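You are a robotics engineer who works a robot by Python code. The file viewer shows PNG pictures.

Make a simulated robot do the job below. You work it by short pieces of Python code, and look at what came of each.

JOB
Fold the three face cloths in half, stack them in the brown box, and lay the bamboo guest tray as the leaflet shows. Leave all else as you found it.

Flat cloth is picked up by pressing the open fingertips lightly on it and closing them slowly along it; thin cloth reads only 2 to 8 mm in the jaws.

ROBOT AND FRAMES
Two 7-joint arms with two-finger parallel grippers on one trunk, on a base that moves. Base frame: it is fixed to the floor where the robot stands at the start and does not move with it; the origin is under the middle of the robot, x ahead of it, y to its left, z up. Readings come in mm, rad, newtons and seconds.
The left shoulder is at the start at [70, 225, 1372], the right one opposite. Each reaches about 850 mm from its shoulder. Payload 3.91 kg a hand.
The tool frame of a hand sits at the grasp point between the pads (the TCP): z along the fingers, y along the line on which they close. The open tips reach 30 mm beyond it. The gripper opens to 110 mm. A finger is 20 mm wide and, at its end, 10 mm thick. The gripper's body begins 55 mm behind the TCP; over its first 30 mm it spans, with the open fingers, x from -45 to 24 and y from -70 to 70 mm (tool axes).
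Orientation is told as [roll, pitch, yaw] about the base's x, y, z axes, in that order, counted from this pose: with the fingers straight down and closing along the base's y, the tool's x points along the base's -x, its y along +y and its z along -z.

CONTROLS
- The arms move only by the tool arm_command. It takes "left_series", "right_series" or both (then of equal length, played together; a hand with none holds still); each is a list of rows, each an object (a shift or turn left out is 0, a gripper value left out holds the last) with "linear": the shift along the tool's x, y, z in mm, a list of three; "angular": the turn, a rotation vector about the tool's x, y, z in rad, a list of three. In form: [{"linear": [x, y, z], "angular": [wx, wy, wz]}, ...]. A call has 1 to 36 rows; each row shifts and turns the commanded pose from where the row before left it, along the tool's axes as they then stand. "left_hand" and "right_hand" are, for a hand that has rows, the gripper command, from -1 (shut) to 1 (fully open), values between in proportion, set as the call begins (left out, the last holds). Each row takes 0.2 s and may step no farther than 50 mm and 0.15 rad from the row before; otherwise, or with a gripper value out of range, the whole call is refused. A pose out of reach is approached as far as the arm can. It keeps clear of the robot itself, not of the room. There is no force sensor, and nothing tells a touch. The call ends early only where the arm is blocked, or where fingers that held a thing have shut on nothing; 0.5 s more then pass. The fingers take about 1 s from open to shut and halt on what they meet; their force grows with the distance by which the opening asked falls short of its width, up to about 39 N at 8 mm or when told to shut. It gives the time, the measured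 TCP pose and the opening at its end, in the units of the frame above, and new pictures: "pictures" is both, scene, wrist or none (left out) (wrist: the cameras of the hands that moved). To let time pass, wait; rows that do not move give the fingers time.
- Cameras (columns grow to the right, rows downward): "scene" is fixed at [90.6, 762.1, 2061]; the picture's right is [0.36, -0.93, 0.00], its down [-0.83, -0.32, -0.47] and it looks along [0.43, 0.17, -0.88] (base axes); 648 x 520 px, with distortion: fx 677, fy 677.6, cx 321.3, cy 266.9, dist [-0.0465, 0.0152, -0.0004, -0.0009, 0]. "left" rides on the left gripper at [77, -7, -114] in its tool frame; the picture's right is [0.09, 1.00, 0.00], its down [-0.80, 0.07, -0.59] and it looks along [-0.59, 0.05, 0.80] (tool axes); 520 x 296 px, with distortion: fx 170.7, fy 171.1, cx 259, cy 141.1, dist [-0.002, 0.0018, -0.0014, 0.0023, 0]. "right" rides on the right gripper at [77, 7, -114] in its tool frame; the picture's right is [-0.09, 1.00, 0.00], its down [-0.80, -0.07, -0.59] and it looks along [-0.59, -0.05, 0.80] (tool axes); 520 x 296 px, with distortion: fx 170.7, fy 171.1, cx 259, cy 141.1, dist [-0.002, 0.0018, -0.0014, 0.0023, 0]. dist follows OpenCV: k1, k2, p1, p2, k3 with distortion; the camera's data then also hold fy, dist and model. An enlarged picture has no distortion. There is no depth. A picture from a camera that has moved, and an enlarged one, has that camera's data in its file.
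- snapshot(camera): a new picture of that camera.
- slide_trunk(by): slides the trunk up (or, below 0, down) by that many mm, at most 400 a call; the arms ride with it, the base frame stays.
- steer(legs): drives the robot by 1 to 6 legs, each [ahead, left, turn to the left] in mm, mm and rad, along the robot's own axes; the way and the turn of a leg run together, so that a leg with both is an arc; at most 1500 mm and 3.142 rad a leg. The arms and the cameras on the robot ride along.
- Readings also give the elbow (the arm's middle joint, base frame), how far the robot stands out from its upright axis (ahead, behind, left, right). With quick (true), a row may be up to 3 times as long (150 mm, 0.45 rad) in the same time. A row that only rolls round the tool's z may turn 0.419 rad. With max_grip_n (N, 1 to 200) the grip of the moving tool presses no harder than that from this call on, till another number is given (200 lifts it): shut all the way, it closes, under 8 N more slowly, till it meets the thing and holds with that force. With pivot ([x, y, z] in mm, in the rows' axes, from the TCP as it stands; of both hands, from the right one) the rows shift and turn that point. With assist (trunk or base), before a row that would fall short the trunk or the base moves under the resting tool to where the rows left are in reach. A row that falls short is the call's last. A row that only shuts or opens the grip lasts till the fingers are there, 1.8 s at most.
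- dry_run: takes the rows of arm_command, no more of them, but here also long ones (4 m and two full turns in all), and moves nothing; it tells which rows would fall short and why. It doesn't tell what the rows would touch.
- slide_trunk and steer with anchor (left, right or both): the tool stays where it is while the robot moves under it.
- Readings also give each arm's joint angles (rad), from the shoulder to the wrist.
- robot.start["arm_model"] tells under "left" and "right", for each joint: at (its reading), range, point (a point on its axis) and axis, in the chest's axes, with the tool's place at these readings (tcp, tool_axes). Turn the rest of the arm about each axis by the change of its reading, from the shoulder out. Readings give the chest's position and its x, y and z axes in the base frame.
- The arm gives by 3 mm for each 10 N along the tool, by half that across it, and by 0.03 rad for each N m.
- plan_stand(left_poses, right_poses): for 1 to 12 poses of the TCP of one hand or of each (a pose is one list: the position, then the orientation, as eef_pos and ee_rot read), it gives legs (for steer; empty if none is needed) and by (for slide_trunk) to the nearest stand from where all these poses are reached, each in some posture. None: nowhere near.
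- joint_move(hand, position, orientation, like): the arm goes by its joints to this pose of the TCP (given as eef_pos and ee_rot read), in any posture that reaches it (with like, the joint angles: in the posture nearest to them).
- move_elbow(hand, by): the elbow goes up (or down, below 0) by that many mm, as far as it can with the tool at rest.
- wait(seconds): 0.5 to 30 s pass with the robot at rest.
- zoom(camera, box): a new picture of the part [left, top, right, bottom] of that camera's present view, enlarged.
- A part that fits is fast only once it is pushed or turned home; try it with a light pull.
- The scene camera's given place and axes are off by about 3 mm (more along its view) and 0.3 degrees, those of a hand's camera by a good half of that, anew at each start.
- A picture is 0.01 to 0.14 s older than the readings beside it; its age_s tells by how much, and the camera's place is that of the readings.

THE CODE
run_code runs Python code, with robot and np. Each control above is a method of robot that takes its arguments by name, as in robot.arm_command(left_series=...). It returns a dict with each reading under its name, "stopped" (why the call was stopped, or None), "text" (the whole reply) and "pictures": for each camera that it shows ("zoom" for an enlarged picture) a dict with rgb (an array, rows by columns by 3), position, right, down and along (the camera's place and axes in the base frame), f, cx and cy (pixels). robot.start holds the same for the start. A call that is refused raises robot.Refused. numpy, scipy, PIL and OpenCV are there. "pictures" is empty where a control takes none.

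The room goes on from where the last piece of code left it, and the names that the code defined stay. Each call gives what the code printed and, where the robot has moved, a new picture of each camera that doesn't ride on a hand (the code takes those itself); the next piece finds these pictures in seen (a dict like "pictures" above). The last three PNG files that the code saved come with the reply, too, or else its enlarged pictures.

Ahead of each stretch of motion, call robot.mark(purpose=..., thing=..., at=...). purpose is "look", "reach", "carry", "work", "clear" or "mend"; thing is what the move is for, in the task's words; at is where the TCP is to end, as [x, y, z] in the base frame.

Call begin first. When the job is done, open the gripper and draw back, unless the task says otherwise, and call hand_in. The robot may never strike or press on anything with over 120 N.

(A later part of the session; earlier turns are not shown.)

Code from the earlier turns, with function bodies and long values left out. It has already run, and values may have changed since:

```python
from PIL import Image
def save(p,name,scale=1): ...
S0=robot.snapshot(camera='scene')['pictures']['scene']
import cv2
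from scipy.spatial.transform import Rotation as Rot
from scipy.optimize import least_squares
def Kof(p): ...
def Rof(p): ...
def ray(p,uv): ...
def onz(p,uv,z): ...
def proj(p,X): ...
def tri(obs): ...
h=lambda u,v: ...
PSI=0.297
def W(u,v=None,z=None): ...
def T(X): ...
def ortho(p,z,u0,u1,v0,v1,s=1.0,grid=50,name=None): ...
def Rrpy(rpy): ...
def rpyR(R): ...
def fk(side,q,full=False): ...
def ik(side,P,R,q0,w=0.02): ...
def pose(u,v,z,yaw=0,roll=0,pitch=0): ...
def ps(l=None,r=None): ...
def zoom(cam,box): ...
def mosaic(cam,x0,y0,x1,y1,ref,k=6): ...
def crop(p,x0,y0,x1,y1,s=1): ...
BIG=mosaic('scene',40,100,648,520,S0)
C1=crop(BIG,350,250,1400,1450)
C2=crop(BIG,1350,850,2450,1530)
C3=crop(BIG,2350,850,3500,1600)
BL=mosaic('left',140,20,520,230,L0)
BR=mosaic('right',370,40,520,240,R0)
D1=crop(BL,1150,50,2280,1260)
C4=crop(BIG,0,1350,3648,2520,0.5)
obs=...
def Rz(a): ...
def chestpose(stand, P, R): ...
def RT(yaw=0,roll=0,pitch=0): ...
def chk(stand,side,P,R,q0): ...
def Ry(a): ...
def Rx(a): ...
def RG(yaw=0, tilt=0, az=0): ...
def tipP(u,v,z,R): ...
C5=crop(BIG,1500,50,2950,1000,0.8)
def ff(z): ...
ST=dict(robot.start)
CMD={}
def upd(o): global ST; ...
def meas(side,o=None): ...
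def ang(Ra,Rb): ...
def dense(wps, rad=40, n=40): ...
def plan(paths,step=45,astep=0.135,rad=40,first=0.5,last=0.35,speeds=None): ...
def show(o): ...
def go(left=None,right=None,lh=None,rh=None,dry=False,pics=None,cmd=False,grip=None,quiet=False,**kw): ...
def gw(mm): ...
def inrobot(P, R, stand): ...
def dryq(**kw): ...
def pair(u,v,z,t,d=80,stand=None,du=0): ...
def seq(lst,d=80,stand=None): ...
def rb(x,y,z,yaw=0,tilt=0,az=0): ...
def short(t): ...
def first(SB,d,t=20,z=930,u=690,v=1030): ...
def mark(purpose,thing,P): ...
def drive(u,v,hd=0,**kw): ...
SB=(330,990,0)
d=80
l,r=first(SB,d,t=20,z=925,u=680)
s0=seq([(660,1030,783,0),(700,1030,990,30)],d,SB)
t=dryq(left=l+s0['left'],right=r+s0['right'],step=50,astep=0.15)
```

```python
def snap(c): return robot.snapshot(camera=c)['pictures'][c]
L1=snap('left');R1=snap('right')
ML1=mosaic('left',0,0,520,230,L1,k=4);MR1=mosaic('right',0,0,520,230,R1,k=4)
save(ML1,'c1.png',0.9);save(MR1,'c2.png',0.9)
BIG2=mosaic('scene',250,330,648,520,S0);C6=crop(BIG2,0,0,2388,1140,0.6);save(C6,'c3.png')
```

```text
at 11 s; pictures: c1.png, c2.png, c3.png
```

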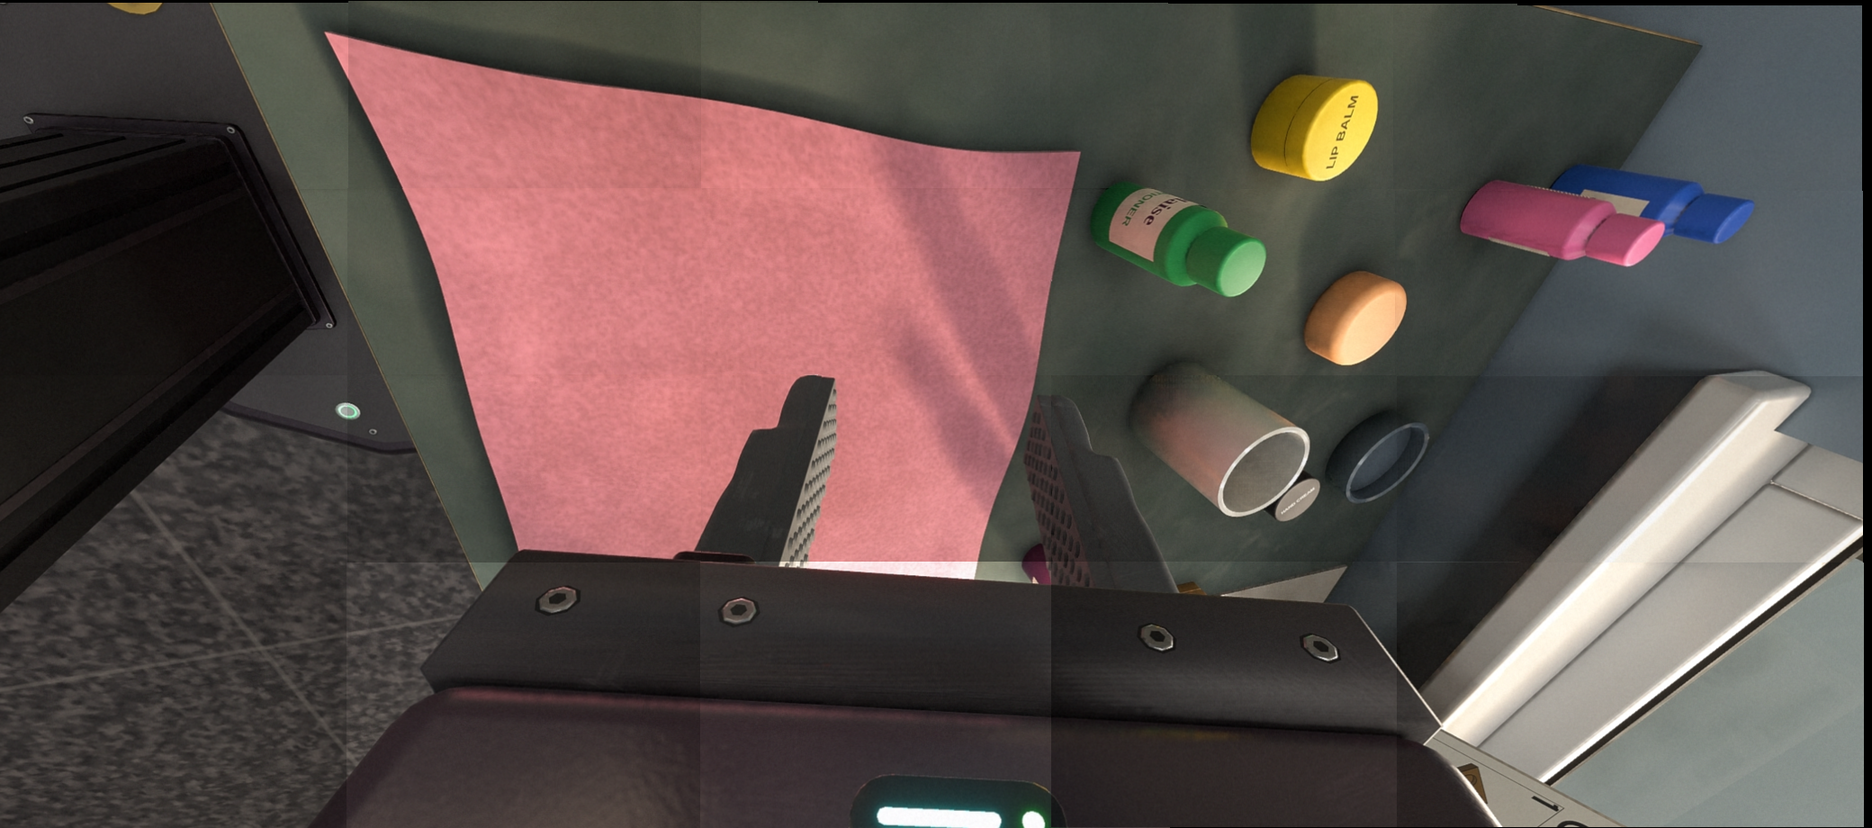

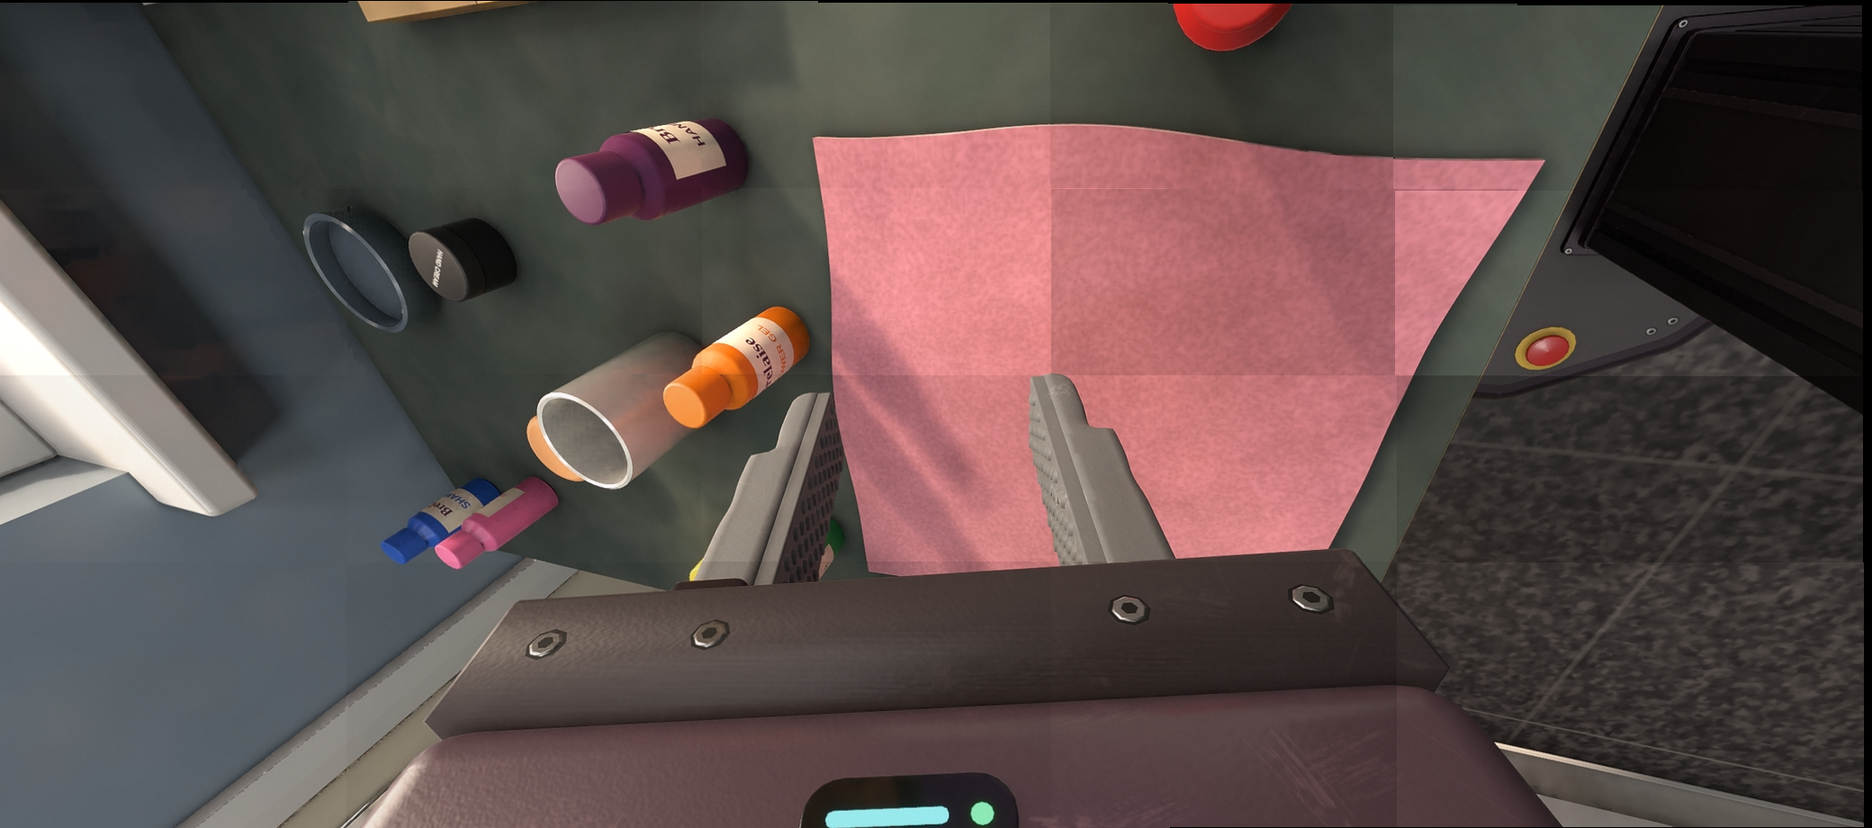

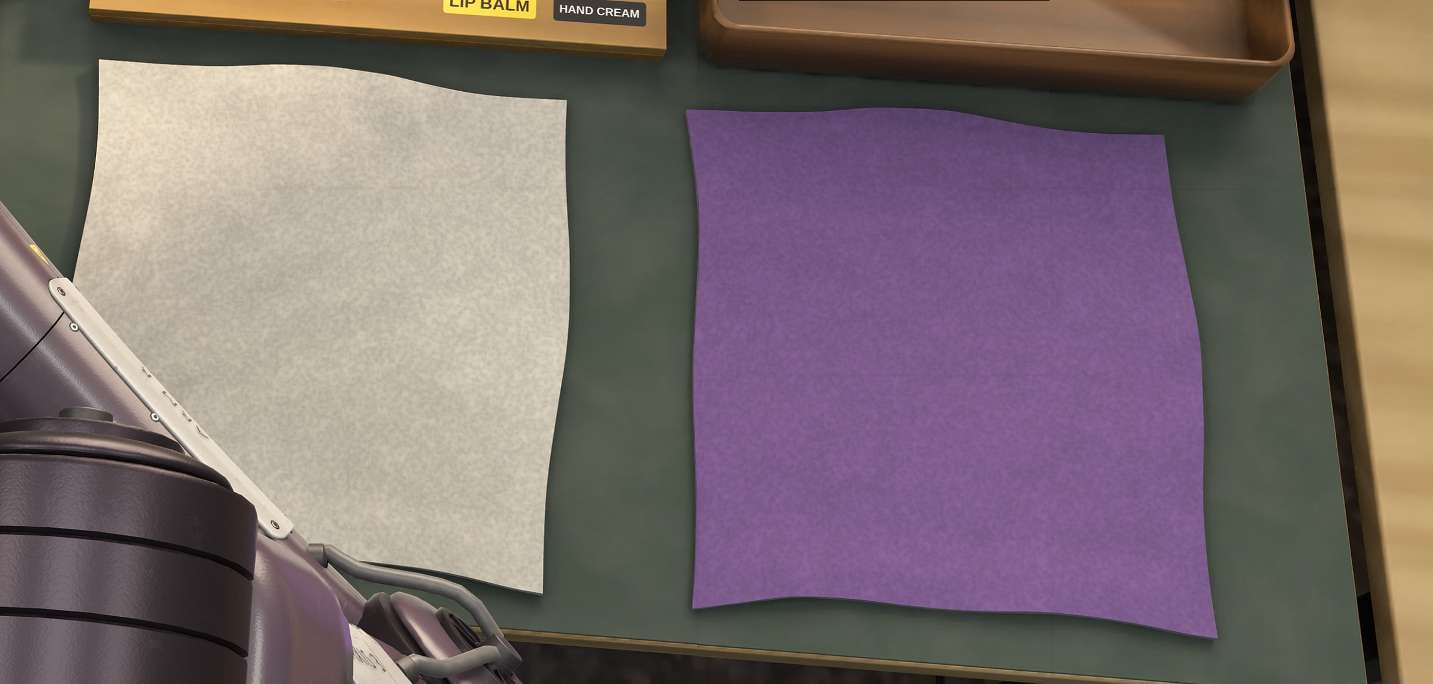

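```python
def tag(p,cam,key): p['cam']=cam;p['key']=key;return p
for p in (BIG,C1,C2,C3,C4,C5,C6,BIG2,S0): tag(p,'scene','S')
tag(D1,'left','L0');tag(BL,'left','L0');tag(BR,'right','R0')
tag(ML1,'left','L1');tag(MR1,'right','R1')
ML1s=crop(ML1,0,0,9999,9999,0.9);MR1s=crop(MR1,0,0,9999,9999,0.9)
def add(name,p,uv): obs.setdefault(name,[]).append((p,uv))
for n,uv in dict(pinkFL=(325,32),pinkBL=(1080,152),green=(1242,267),lip=(1350,131),pink=(1641,243),blue=(1733,220),tumb=(1263,471),cream=(1297,499),dish=(1388,462),tabBL=(1701,44),soap=(1374,324)).items(): add(n,ML1s,uv)
for n,uv in dict(pinkFR=(1545,160),pinkBR=(813,138),pinkBL=(869,572),purple=(581,191),orange=(684,406),tumb=(586,440),cream=(437,266),dish=(355,272),pink=(450,556),blue=(394,552)).items(): add(n,MR1s,uv)
for n,uv in dict(purple=(853,990),cream=(811,561),dish=(825,334),tabBL=(156,117),soap=(458,570)).items(): add(n,C1,uv)
CAL={'scene':np.zeros(6),'left':np.zeros(6),'right':np.zeros(6)};PIC={}
def fix(p,cal=None,pic=None):
    cal=CAL if cal is None else cal;pic=PIC if pic is None else pic
    e=cal[p['cam']]+pic.get(p.get('key'),0);R=Rof(p)
    q=dict(p);q['position']=np.array(p['position'])+R.T@e[:3];R2=Rot.from_rotvec(e[3:]).as_matrix()@R
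    q['right'],q['down'],q['along']=R2;return q
FLAT=['pinkFL','pinkFR','pinkBR','pinkBL','whFL','puFR','puBR'];CAPS=['red','orange','green','pink','blue','purple']
def BA(verbose=True):
    global PTS
    names=[n for n in obs if len(obs[n])>=2];keys=sorted({p['key'] for n in names for p,_ in obs[n] if p['cam']!='scene'})
    X0=np.array([tri(obs[n])[0] for n in names])
    O=[]
    for i,n in enumerate(names):
        for p,uv in obs[n]:
            o,v=ray(p,uv);R=Rof(p);c=R@v;O.append((i,p,R,c/c[2],p['f']))
    sig={'scene':np.r_[3,3,5,[.005]*3],'left':np.r_[2,2,3,[.003]*3],'right':np.r_[2,2,3,[.003]*3]};sp=np.r_[.6,.6,.6,[.0015]*3]
    def unpack(x):
        cal={c:x[6*i:6*i+6]*sig[c] for i,c in enumerate(sig)};pic={k:x[18+6*i:24+6*i]*sp for i,k in enumerate(keys)}
        return cal,pic,x[18+6*len(keys):].reshape(-1,3)
    def res(x,rep=False):
        cal,pic,X=unpack(x);r=[];Rc={}
        for i,p,R,c,f in O:
            k=(p['cam'],p['key'])
            if k not in Rc:
                e=cal[p['cam']]+pic.get(p['key'],0);Rc[k]=(e[:3],Rot.from_rotvec(e[3:]).as_matrix())
            t,Q=Rc[k];y=Q@(R@(X[i]-p['position'])-t)
            e=(y[:2]/y[2]-c[:2])*f/1.5;r+=list(e)
            if rep and np.abs(e).max()>1.5: print('  off',names[i],p['key'],(e*1.5).round(1))
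        for G,s in((FLAT,.4),(CAPS,.3)):
            z=np.array([X[names.index(n),2] for n in G if n in names]);r+=list((z-z.mean())/s)
        return np.r_[r,x[:18+6*len(keys)]]
    s=least_squares(res,np.r_[np.zeros(18+6*len(keys)),X0.ravel()],loss='soft_l1',f_scale=2)
    cal,pic,X=unpack(s.x);CAL.update(cal);PIC.update(pic);res(s.x,True)
    PTS={n:T(x) for n,x in zip(names,X)}
    if verbose:
        print('cost',round(s.cost,1),len(O))
        for c in cal: print(c,cal[c][:3].round(1),np.degrees(cal[c][3:]).round(2))
        for c in pic: print(c,pic[c][:3].round(1),np.degrees(pic[c][3:]).round(2))
        for n in names: print(n,PTS[n].round(1))
BA()
```

```text
off lip S [-0.3 -2.7]
  off lip L1 [-5.1  0.3]
  off soap L1 [-3.9  1.2]
cost 21.1 54
scene [-0.9  0.9  2. ] [ 0.15  0.13 -0.08]
left [ 0.3  0.4 -0.4] [ 0.1  -0.05 -0.01]
right [ 0.1 -0.6 -0.7] [ 0.09 -0.    0.1 ]
L0 [-0.1  0.   0.1] [-0.01  0.04  0.  ]
L1 [ 0.1  0.  -0.1] [ 0.03 -0.05 -0.01]
R0 [-0.  -0.1 -0. ] [-0.  0.  0.]
R1 [ 0. -0.  0.] [ 0.03 -0.    0.02]
pinkFL [ 531.9 1170.5  786.5]
pinkFR [517.5 911.8 786.5]
pinkBR [778.8 894.6 786.5]
pinkBL [ 792.6 1153.3  786.6]
whFL [525.8 837.2 786.5]
puFR [523.3 243.5 786.5]
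puBR [785.1 244.1 786.5]
red [618.5 859.5 867.7]
orange [820.1 986.6 867.7]
green [ 824.4 1127.1  867.9]
pink [1096.4 1137.5  867.6]
blue [1169.8 1150.   867.7]
tumb [ 900.  1017.8  863.9]
lip [ 909.8 1171.5  817.4]
cream [1020.8  944.6  815.6]
dish [1124.8  954.5  803.2]
tabBL [1221.8 1231.4  778.6]
soap [1014.6 1072.5  805.5]
purple [833.6 899.9 867.7]
at 11 s; pictures: none, as the robot has not moved
```

```python
b=fix(BR);X=onz(b,(427,254),786.5)
for t in (3,4,5,6): print(t,proj(b,X-[0,0,t]).round(1))
def outline(p,z,box,seed,tol=38):
    u0,u1,v0,v1=box;im=ortho(fix(p),z,u0,u1,v0,v1,2.0,0)
    hsv=cv2.cvtColor(cv2.GaussianBlur(im,(3,3),0),cv2.COLOR_RGB2LAB).astype(float)
    y,x=int((u1-seed[0])*2),int((v1-seed[1])*2)
    ref=hsv[y-10:y+10,x-10:x+10].reshape(-1,3).mean(0)
    m=(np.linalg.norm((hsv-ref)*[.45,1,1],axis=2)<tol).astype(np.uint8)
    m=cv2.morphologyEx(m,cv2.MORPH_OPEN,np.ones((5,5)))
    n,lab=cv2.connectedComponents(m);m=lab==lab[y,x]
    ys,xs=np.nonzero(m);U=u1-ys/2;V=v1-xs/2
    vs=np.arange(V.min()+22,V.max()-21,5.);near=np.array([U[np.abs(V-v)<.6].min() for v in vs]);far=np.array([U[np.abs(V-v)<.6].max() for v in vs])
    k=np.polyfit(vs-V.mean(),(near+far)/2,1)
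    return dict(u=k[1],v=V.mean(),slope=k[0],L=(far-near).mean(),Lr=((far-near).min(),(far-near).max()),area=m.sum()/4,vr=(V.min(),V.max())),im,m
CL={}
ims=[]
for nm,p,box,seed,tol in (('pink',BIG,(505,805,880,1190),(660,1030),30),('white',C6,(515,805,550,850),(700,680),35),('white0',BIG,(515,805,550,850),(700,680),35),('purple',C6,(515,805,220,520),(660,370),25)):
    CL[nm],im,m=outline(p,786.5,box,seed,tol);print(nm,CL[nm])
    im=im.copy();cs,_=cv2.findContours(m.astype(np.uint8),cv2.RETR_EXTERNAL,cv2.CHAIN_APPROX_NONE);cv2.drawContours(im,cs,-1,(255,255,0),1);ims.append(im[:580,:600])
Image.fromarray(np.hstack([ims[0],ims[1],ims[3]])).save('c1.png')
```

```text
3 [[419. 251.]]
4 [[416.3 250. ]]
5 [[413.7 249.1]]
6 [[411.  248.1]]
pink {'u': np.float64(660.0081420908506), 'v': np.float64(1029.356737901208), 'slope': np.float64(0.06569148936170369), 'L': np.float64(258.36170212765956), 'Lr': (np.float64(254.0), np.float64(263.0)), 'area': np.float64(66938.5), 'vr': (np.float64(894.5), np.float64(1170.5))}
white {'u': np.float64(666.8083810688981), 'v': np.float64(692.051223731289), 'slope': np.float64(0.23386886669561466), 'L': np.float64(236.33333333333334), 'Lr': (np.float64(165.5), np.float64(267.0)), 'area': np.float64(61277.75), 'vr': (np.float64(567.0), np.float64(850.0))}
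white0 {'u': np.float64(659.4496503115613), 'v': np.float64(701.4123746547376), 'slope': np.float64(0.016395312981806805), 'L': np.float64(257.4021739130435), 'Lr': (np.float64(244.0), np.float64(263.0)), 'area': np.float64(66616.0), 'vr': (np.float64(567.0), np.float64(837.0))}
purple {'u': np.float64(657.2327275622723), 'v': np.float64(371.1894296928087), 'slope': np.float64(-0.0002766798418970258), 'L': np.float64(258.6222222222222), 'Lr': (np.float64(255.0), np.float64(263.5)), 'area': np.float64(67327.75), 'vr': (np.float64(237.0), np.float64(504.0))}
at 11 s; pictures: c1.png
```

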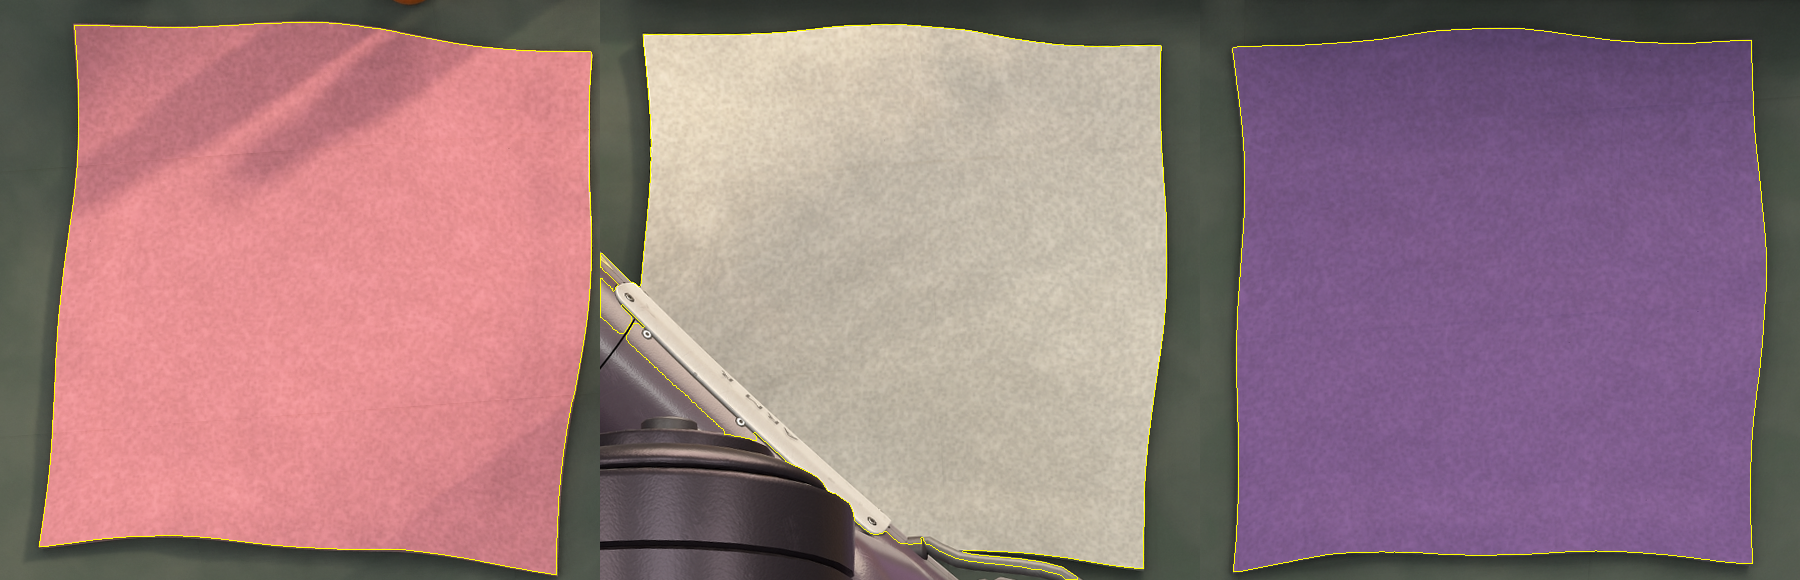

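```python
def pr2(u,v,z,t=0,rot=0,d=80):
    # both tips on a line through (u,v), turned by rot degrees; z = height of the tips
    Q=Rz(np.radians(rot));out=[]
    for sg,yaw in((1,-90),(-1,90)):
        R=Q@RG(yaw,t);tip=np.array([u,v,z])+Q@np.array([0,sg*d,0]);out.append((tip-30*R[:,2],R))
    return out
def both(lst,d=80):
    p=[pr2(*a,d=d) for a in lst];return dict(left=[a[0] for a in p],right=[a[1] for a in p])
def safe(**kw):
    k={a:b for a,b in kw.items() if a not in('lh','rh','pics','grip','quiet')}
    paths={s:[CMD[s] if (k.get('cmd') and s in CMD) else meas(s)]+[(np.array(p,float),r) for p,r in k[s]] for s in('left','right') if k.get(s) is not None}
    rows=plan(paths,**{a:b for a,b in k.items() if a not in('left','right','cmd')})
    t=robot.dry_run(**{s+'_series':r for s,r in rows.items()})['text']
    if 'every row' not in t: print('NOT RUN:',len(list(rows.values())[0]),short(t));return None
    return go(**kw)
ZT=782.
mark('reach','pink face cloth',pr2(659,1030,783.5,0,-3.3)[0][0])
o=safe(**both([(659,1030,812,0,-3.3),(659,1030,783.5,0,-3.3)]),speeds=[40,14],rad=10,pics='wrist')
for s in('left','right'): print(np.degrees(rpyR(meas(s)[1])).round(2))
save(o['pictures']['left'],'c1.png',2);save(o['pictures']['right'],'c2.png',2)
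```

```text
stopped: None clock 12.3
left [ 663.4 1107.7  814.5] w 50.2 err [-0.2 -2.1  1. ] 0.002 q [ 0.77  0.61 -1.57  1.61 -1.06 -0.65  0.76] elbow [ 573. 1366. 1188.]
right [653.7 948.9 814.2] w 49.5 err [-0.7 -1.2  0.7] 0.003 q [-0.07  0.16 -0.59  1.58 -0.62 -1.41 -0.29] elbow [ 392.  725. 1073.]
base [326.2 982.1] 0.006 chest z 1371.4
[  0.11  -0.   -93.33]
[ 0.17  0.   86.69]
at 12 s; pictures: scene, c1.png, c2.png
```

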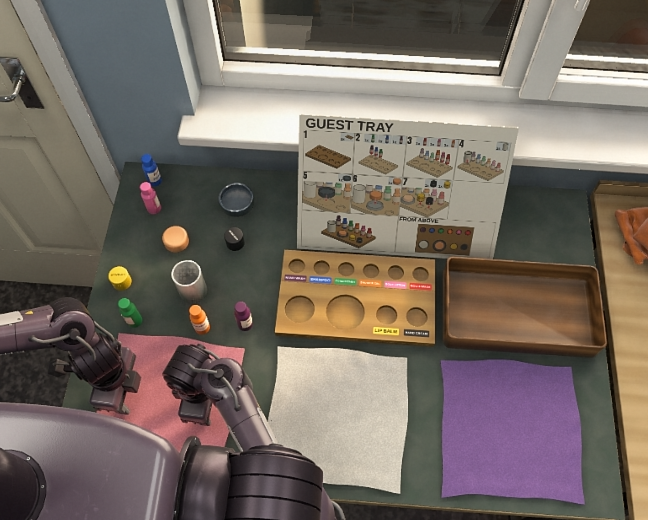

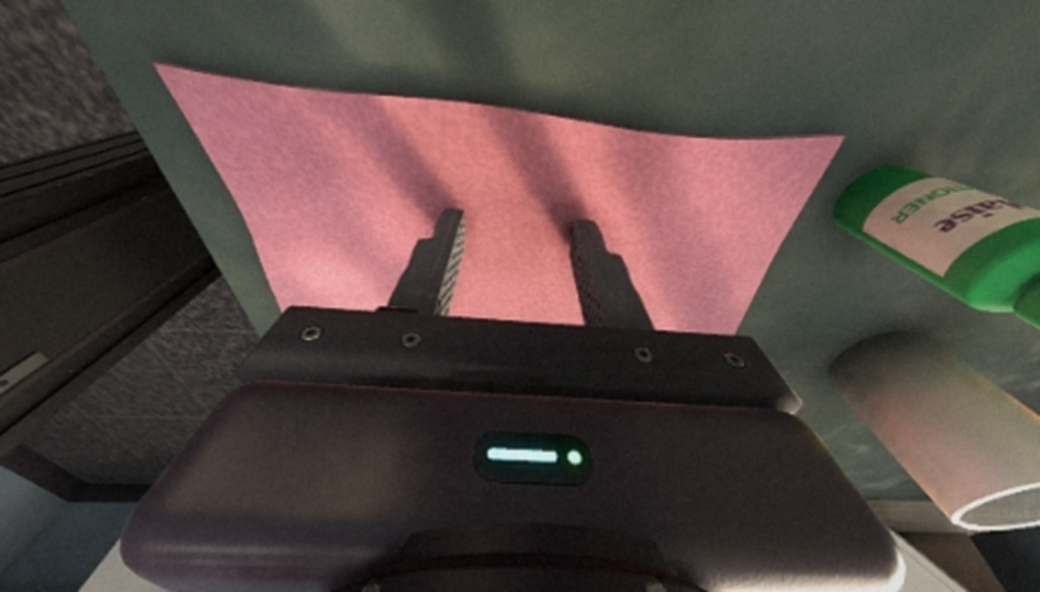

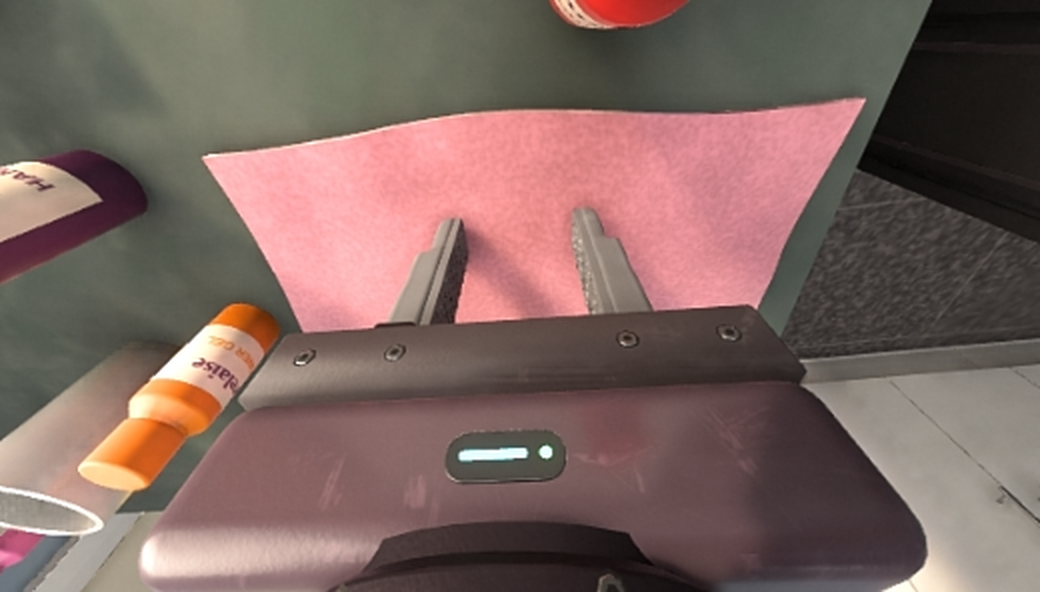

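```python
L2=snap('left');R2=snap('right')
ML2=tag(mosaic('left',60,20,440,170,L2,k=4),'left','L2');MR2=tag(mosaic('right',80,20,460,170,R2,k=4),'right','R2')
save(ML2,'c1.png');save(MR2,'c2.png')
for p,ns in((ML2,('pinkFL','pinkBL')),(MR2,('pinkFR','pinkBR'))):
    for n in ns: print(n,proj(fix(p),W(PTS[n])).round(1))
```

```text
pinkFL [[56.2 48.1]]
pinkBL [[1452.2  195.3]]
pinkFR [[1407.8  120. ]]
pinkBR [[ 78.4 236.3]]
at 12 s; pictures: c1.png, c2.png
```

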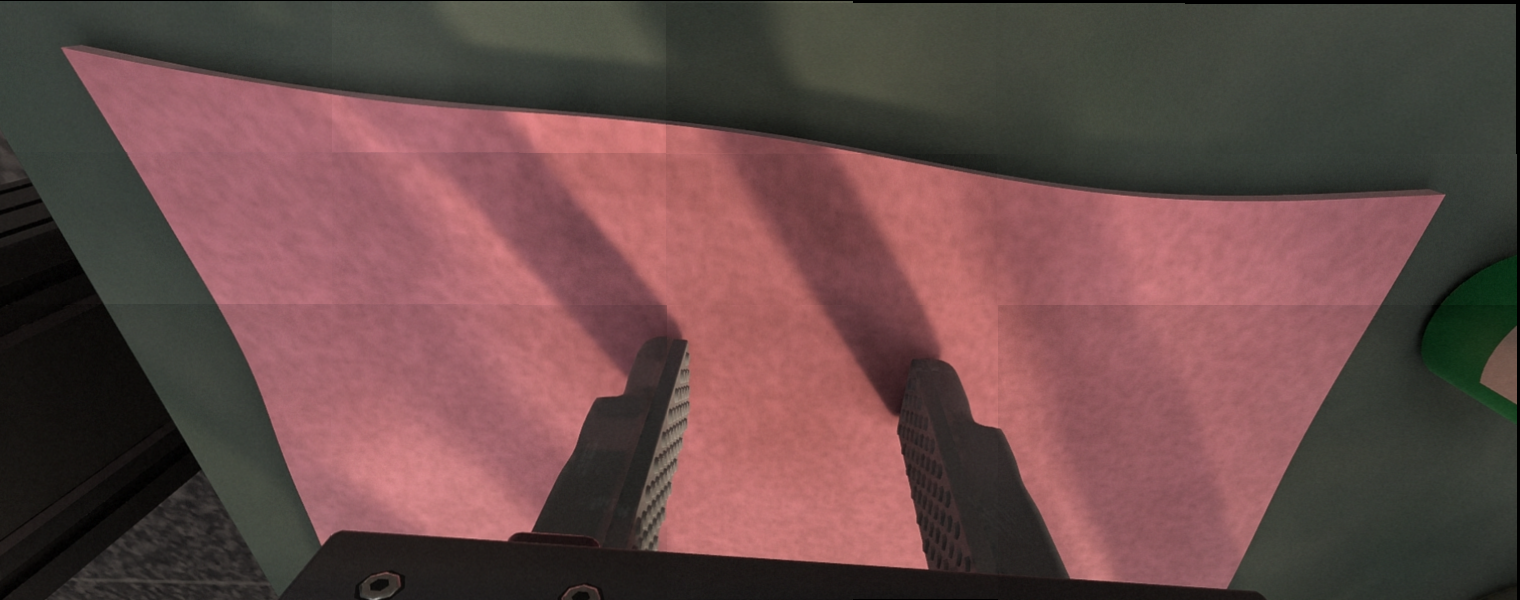

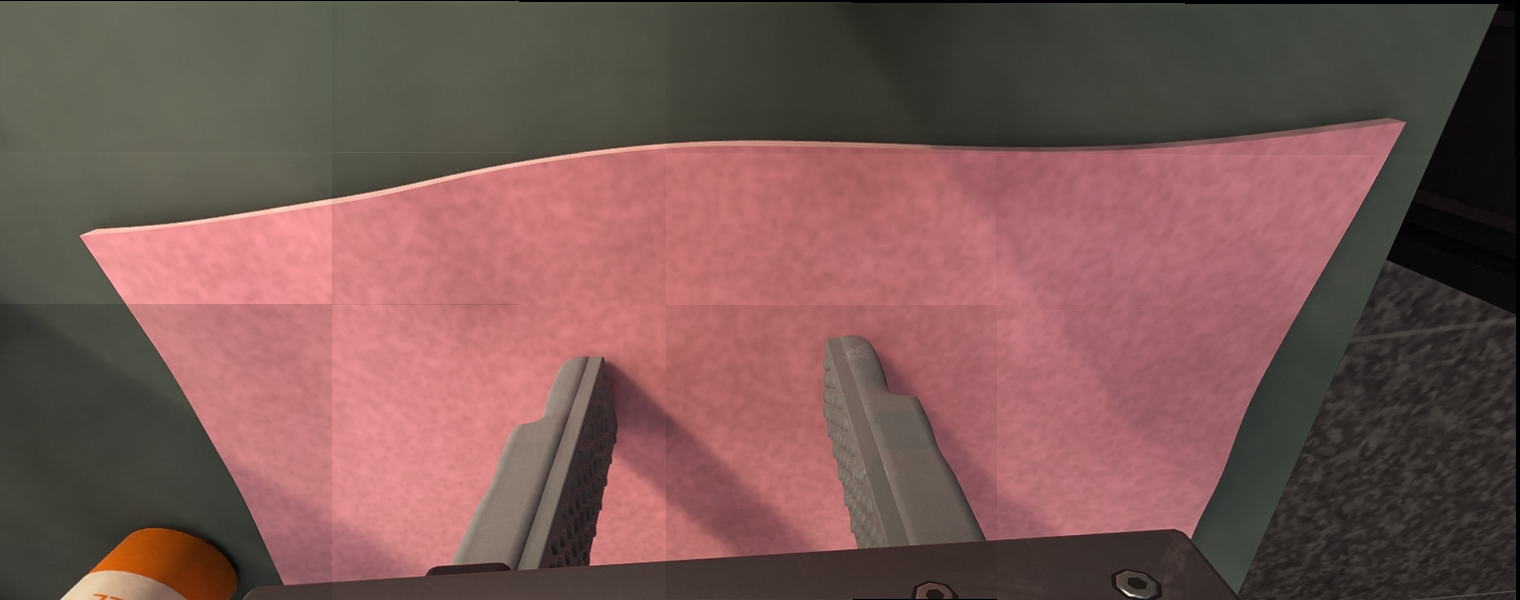

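```python
add('pinkFL',ML2,(62,48));add('pinkBL',ML2,(1444,195));add('pinkFR',MR2,(1405,122));add('pinkBR',MR2,(81,236))
BA(False);print({k:PTS[k].round(1) for k in('pinkFL','red','tabBL')})
ZERO=dict(linear=[0,0,0],angular=[0,0,0])
mark('work','fold pink face cloth',pr2(659,1030,781,0,-3.3)[0][0])
o=go(**both([(659,1030,781,0,-3.3)]),cmd=True)
def grip(lh=None,rh=None,n=1,force=None,pics=None,quiet=False):
    a={}
    if lh is not None: a.update(left_series=[ZERO]*n,left_hand=lh)
    if rh is not None: a.update(right_series=[ZERO]*n,right_hand=rh)
    if force: a['max_grip_n']=force
    if pics: a['pictures']=pics
    o=upd(robot.arm_command(**a))
    if not quiet or o['stopped']: show(o)
    return o
```

```text
off lip S [-0.3 -2.7]
  off lip L1 [-5.5  0.3]
  off soap L1 [-4.   1.2]
{'pinkFL': array([ 531.3, 1171.1,  786. ]), 'red': array([618.1, 859.7, 867.6]), 'tabBL': array([1221.5, 1231.9,  778.3])}
stopped: None clock 12.8
left [ 663.3 1107.8  813.6] w 50.2 err [-0.3 -2.1  2.6] 0.005 q [ 0.77  0.61 -1.57  1.61 -1.05 -0.65  0.76] elbow [ 573. 1366. 1188.]
right [653.7 948.9 813.5] w 49.5 err [-0.7 -1.2  2.5] 0.002 q [-0.06  0.15 -0.59  1.58 -0.62 -1.41 -0.29] elbow [ 394.  724. 1073.]
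base [326.2 982.1] 0.006 chest z 1371.6
at 13 s; pictures: scene
```

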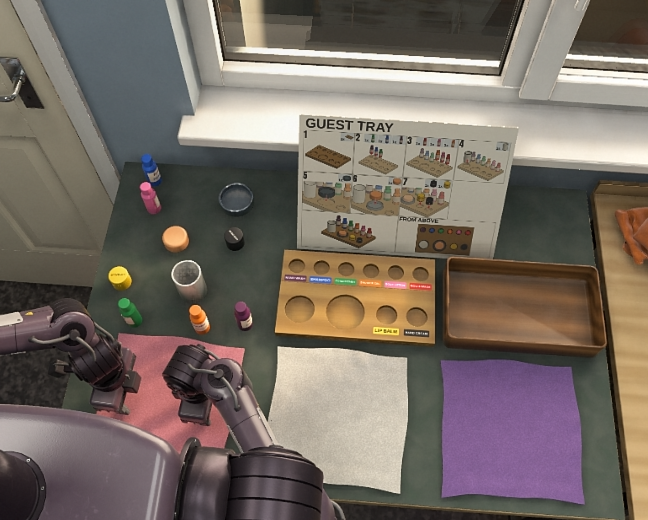

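```python
o=grip(-1,-1,force=25,pics='wrist')
save(o['pictures']['left'],'c1.png',2);save(o['pictures']['right'],'c2.png',2)
```

```text
stopped: None clock 15.9
left [ 663.8 1107.4  813.5] w 4.5 err [ 0.2 -2.5  2.5] 0.003 q [ 0.79  0.61 -1.59  1.6  -1.06 -0.64  0.77] elbow [ 575. 1364. 1189.]
right [654.3 949.3 813.6] w 4.5 err [-0.1 -0.8  2.6] 0.009 q [-0.06  0.16 -0.59  1.58 -0.62 -1.4  -0.29] elbow [ 394.  722. 1073.]
base [326.2 982.1] 0.006 chest z 1371.4
at 16 s; pictures: scene, c1.png, c2.png
```

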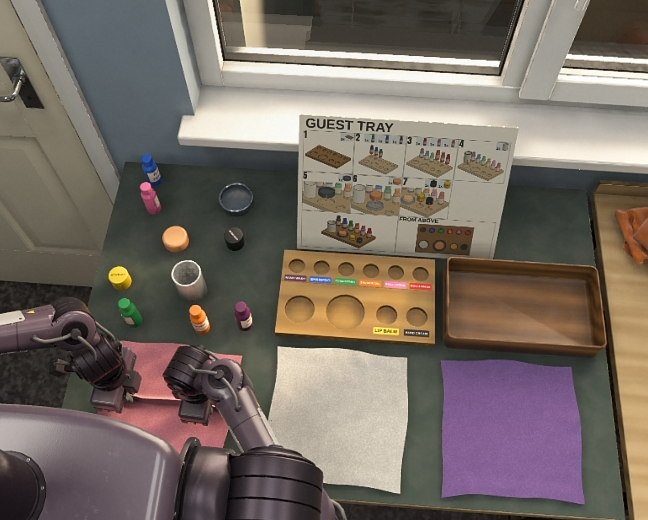

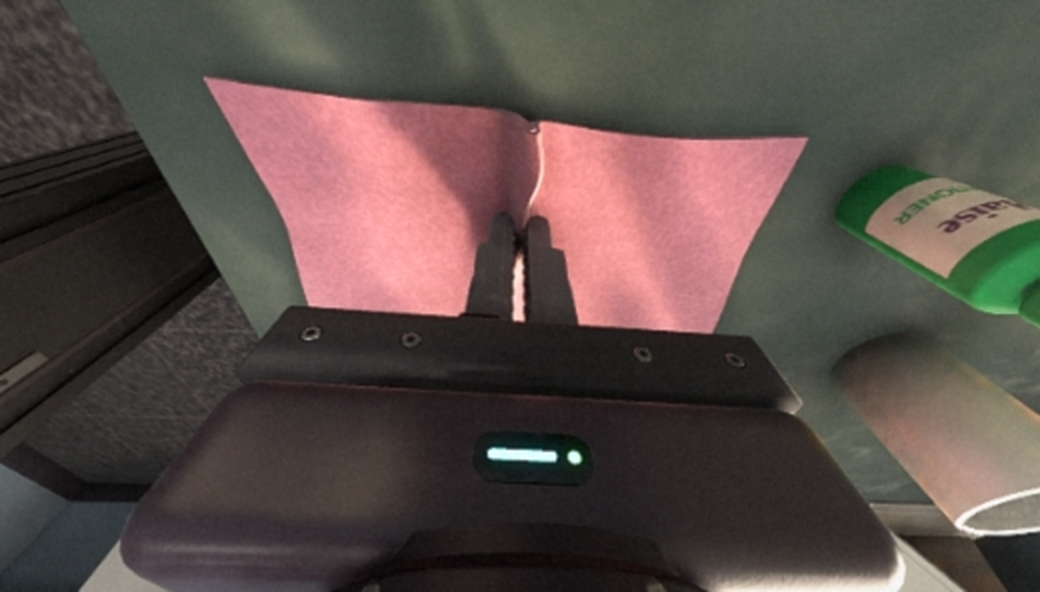

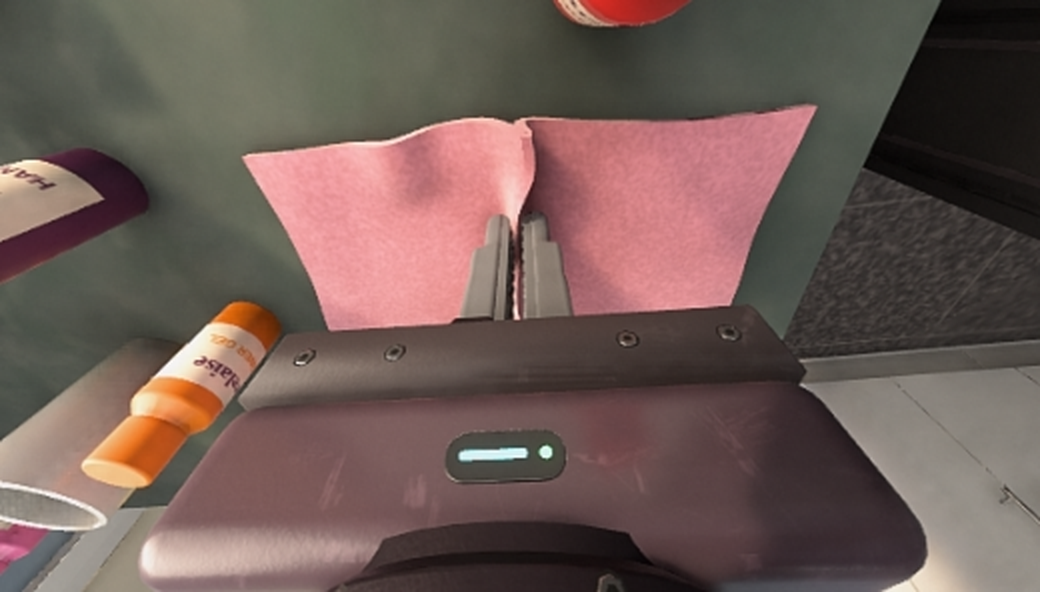

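```python
mark('work','fold pink face cloth',pr2(720,1030,985,28,0)[0][0])
o=safe(**both([(659,1030,830,0,-3.3),(662,1030,900,14,-2),(720,1030,985,28,0)]),speeds=[25,35,40],rad=30,cmd=True,pics='wrist')
save(o['pictures']['left'],'c1.png',2);save(o['pictures']['right'],'c2.png',2)
save(zoom('scene',[70,290,290,466]),'c3.png',1.5)
```

```text
stopped: None clock 18.0
left [ 705.3 1108.3 1012.4] w 4.5 err [-0.6 -1.7  0.9] 0.003 q [ 1.25  0.73 -1.72  2.23 -1.37 -0.9   1.46] elbow [ 617. 1395. 1295.]
right [ 705.4  948.7 1011.6] w 4.5 err [-0.5 -1.3  0.1] 0.005 q [ 0.07  0.37 -0.74  2.16 -0.66 -1.62 -0.1 ] elbow [ 431.  665. 1089.]
base [326.2 982.1] 0.006 chest z 1372.0
at 19 s; pictures: scene, c1.png, c2.png, c3.png
```

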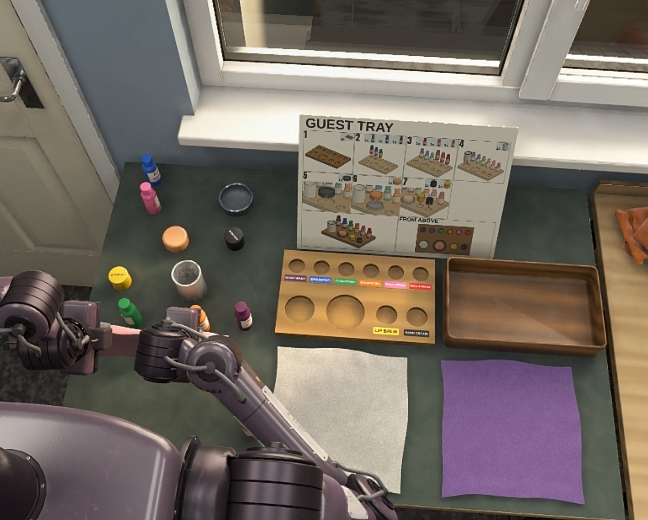

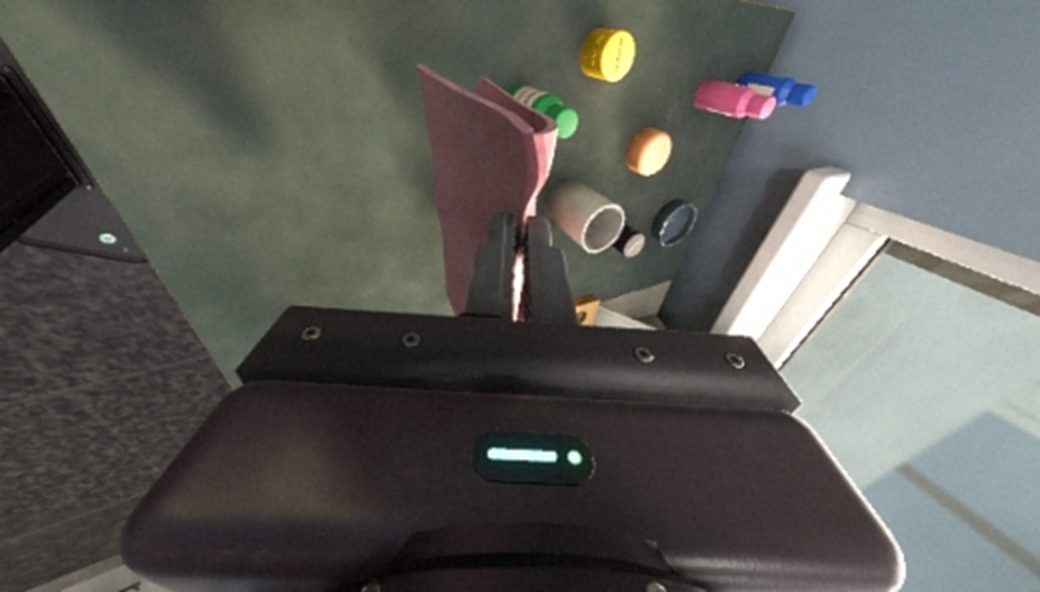

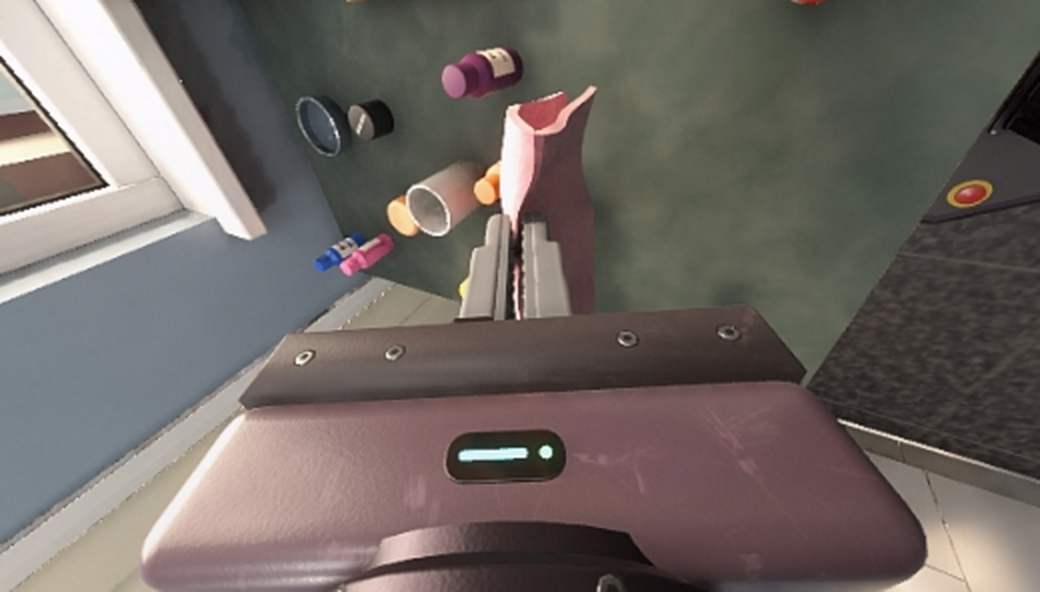

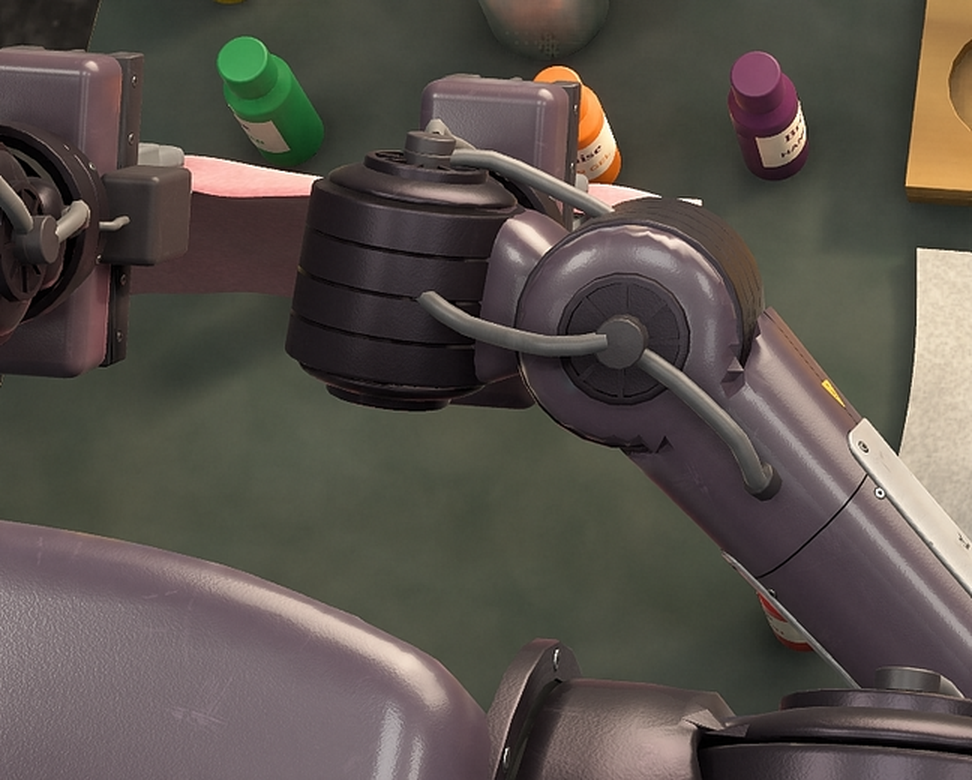

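```python
mark('carry','pink face cloth',(860,417,828))
o=drive(330,520)
c=fix(C3);b=fix(BR)
for z in (832,836,840):
    print(z,'near',T(onz(c,(300,583),z)).round(),T(onz(c,(1000,633),z)).round(),'| R',T(onz(b,(300,934),z)).round(),T(onz(b,(880,824),z)).round())
    print(z,'far',T(onz(c,(300,101),z)).round(),T(onz(c,(950,146),z)).round(),'| R',T(onz(b,(400,1101),z)).round(),T(onz(b,(880,1023),z)).round())
    print(z,'left',T(onz(c,(98,200),z)).round(),T(onz(c,(100,500),z)).round(),'right',T(onz(c,(1014,200),z)).round(),T(onz(c,(1060,580),z)).round())
L3=snap('left');R3=snap('right')
ML3=tag(mosaic('left',100,0,520,200,L3,k=4),'left','L3');MR3=tag(mosaic('right',0,0,420,200,R3,k=4),'right','R3')
save(ML3,'c1.png');save(MR3,'c2.png')
```

```text
stopped: None clock 22.0
left [ 708.8  647.2 1012. ] w 4.5  q [ 1.25  0.73 -1.72  2.23 -1.37 -0.9   1.45] elbow [ 619.  935. 1295.]
right [ 710.3  487.7 1011.5] w 4.5  q [ 0.07  0.36 -0.74  2.15 -0.66 -1.62 -0.1 ] elbow [ 438.  204. 1089.]
base [332.4 524.2] 0.01 chest z 1372.0
832 near [814. 432. 832.] [813. 209. 832.] | R [822. 216. 832.] [827. 422. 832.]
832 far [992. 425. 832.] [990. 205. 832.] | R [1006.  286.  832.] [1007.  487.  832.]
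832 left [949. 495. 832.] [839. 496. 832.] right [971. 186. 832.] [833. 187. 832.]
836 near [813. 433. 836.] [811. 210. 836.] | R [815. 212. 836.] [819. 416. 836.]
836 far [990. 426. 836.] [988. 207. 836.] | R [996. 281. 836.] [997. 480. 836.]
836 left [947. 495. 836.] [837. 496. 836.] right [969. 188. 836.] [831. 189. 836.]
840 near [811. 434. 840.] [810. 212. 840.] | R [807. 208. 840.] [812. 409. 840.]
840 far [987. 427. 840.] [986. 208. 840.] | R [986. 276. 840.] [987. 473. 840.]
840 left [945. 496. 840.] [835. 497. 840.] right [966. 189. 840.] [829. 191. 840.]
at 22 s; pictures: scene, c1.png, c2.png
```

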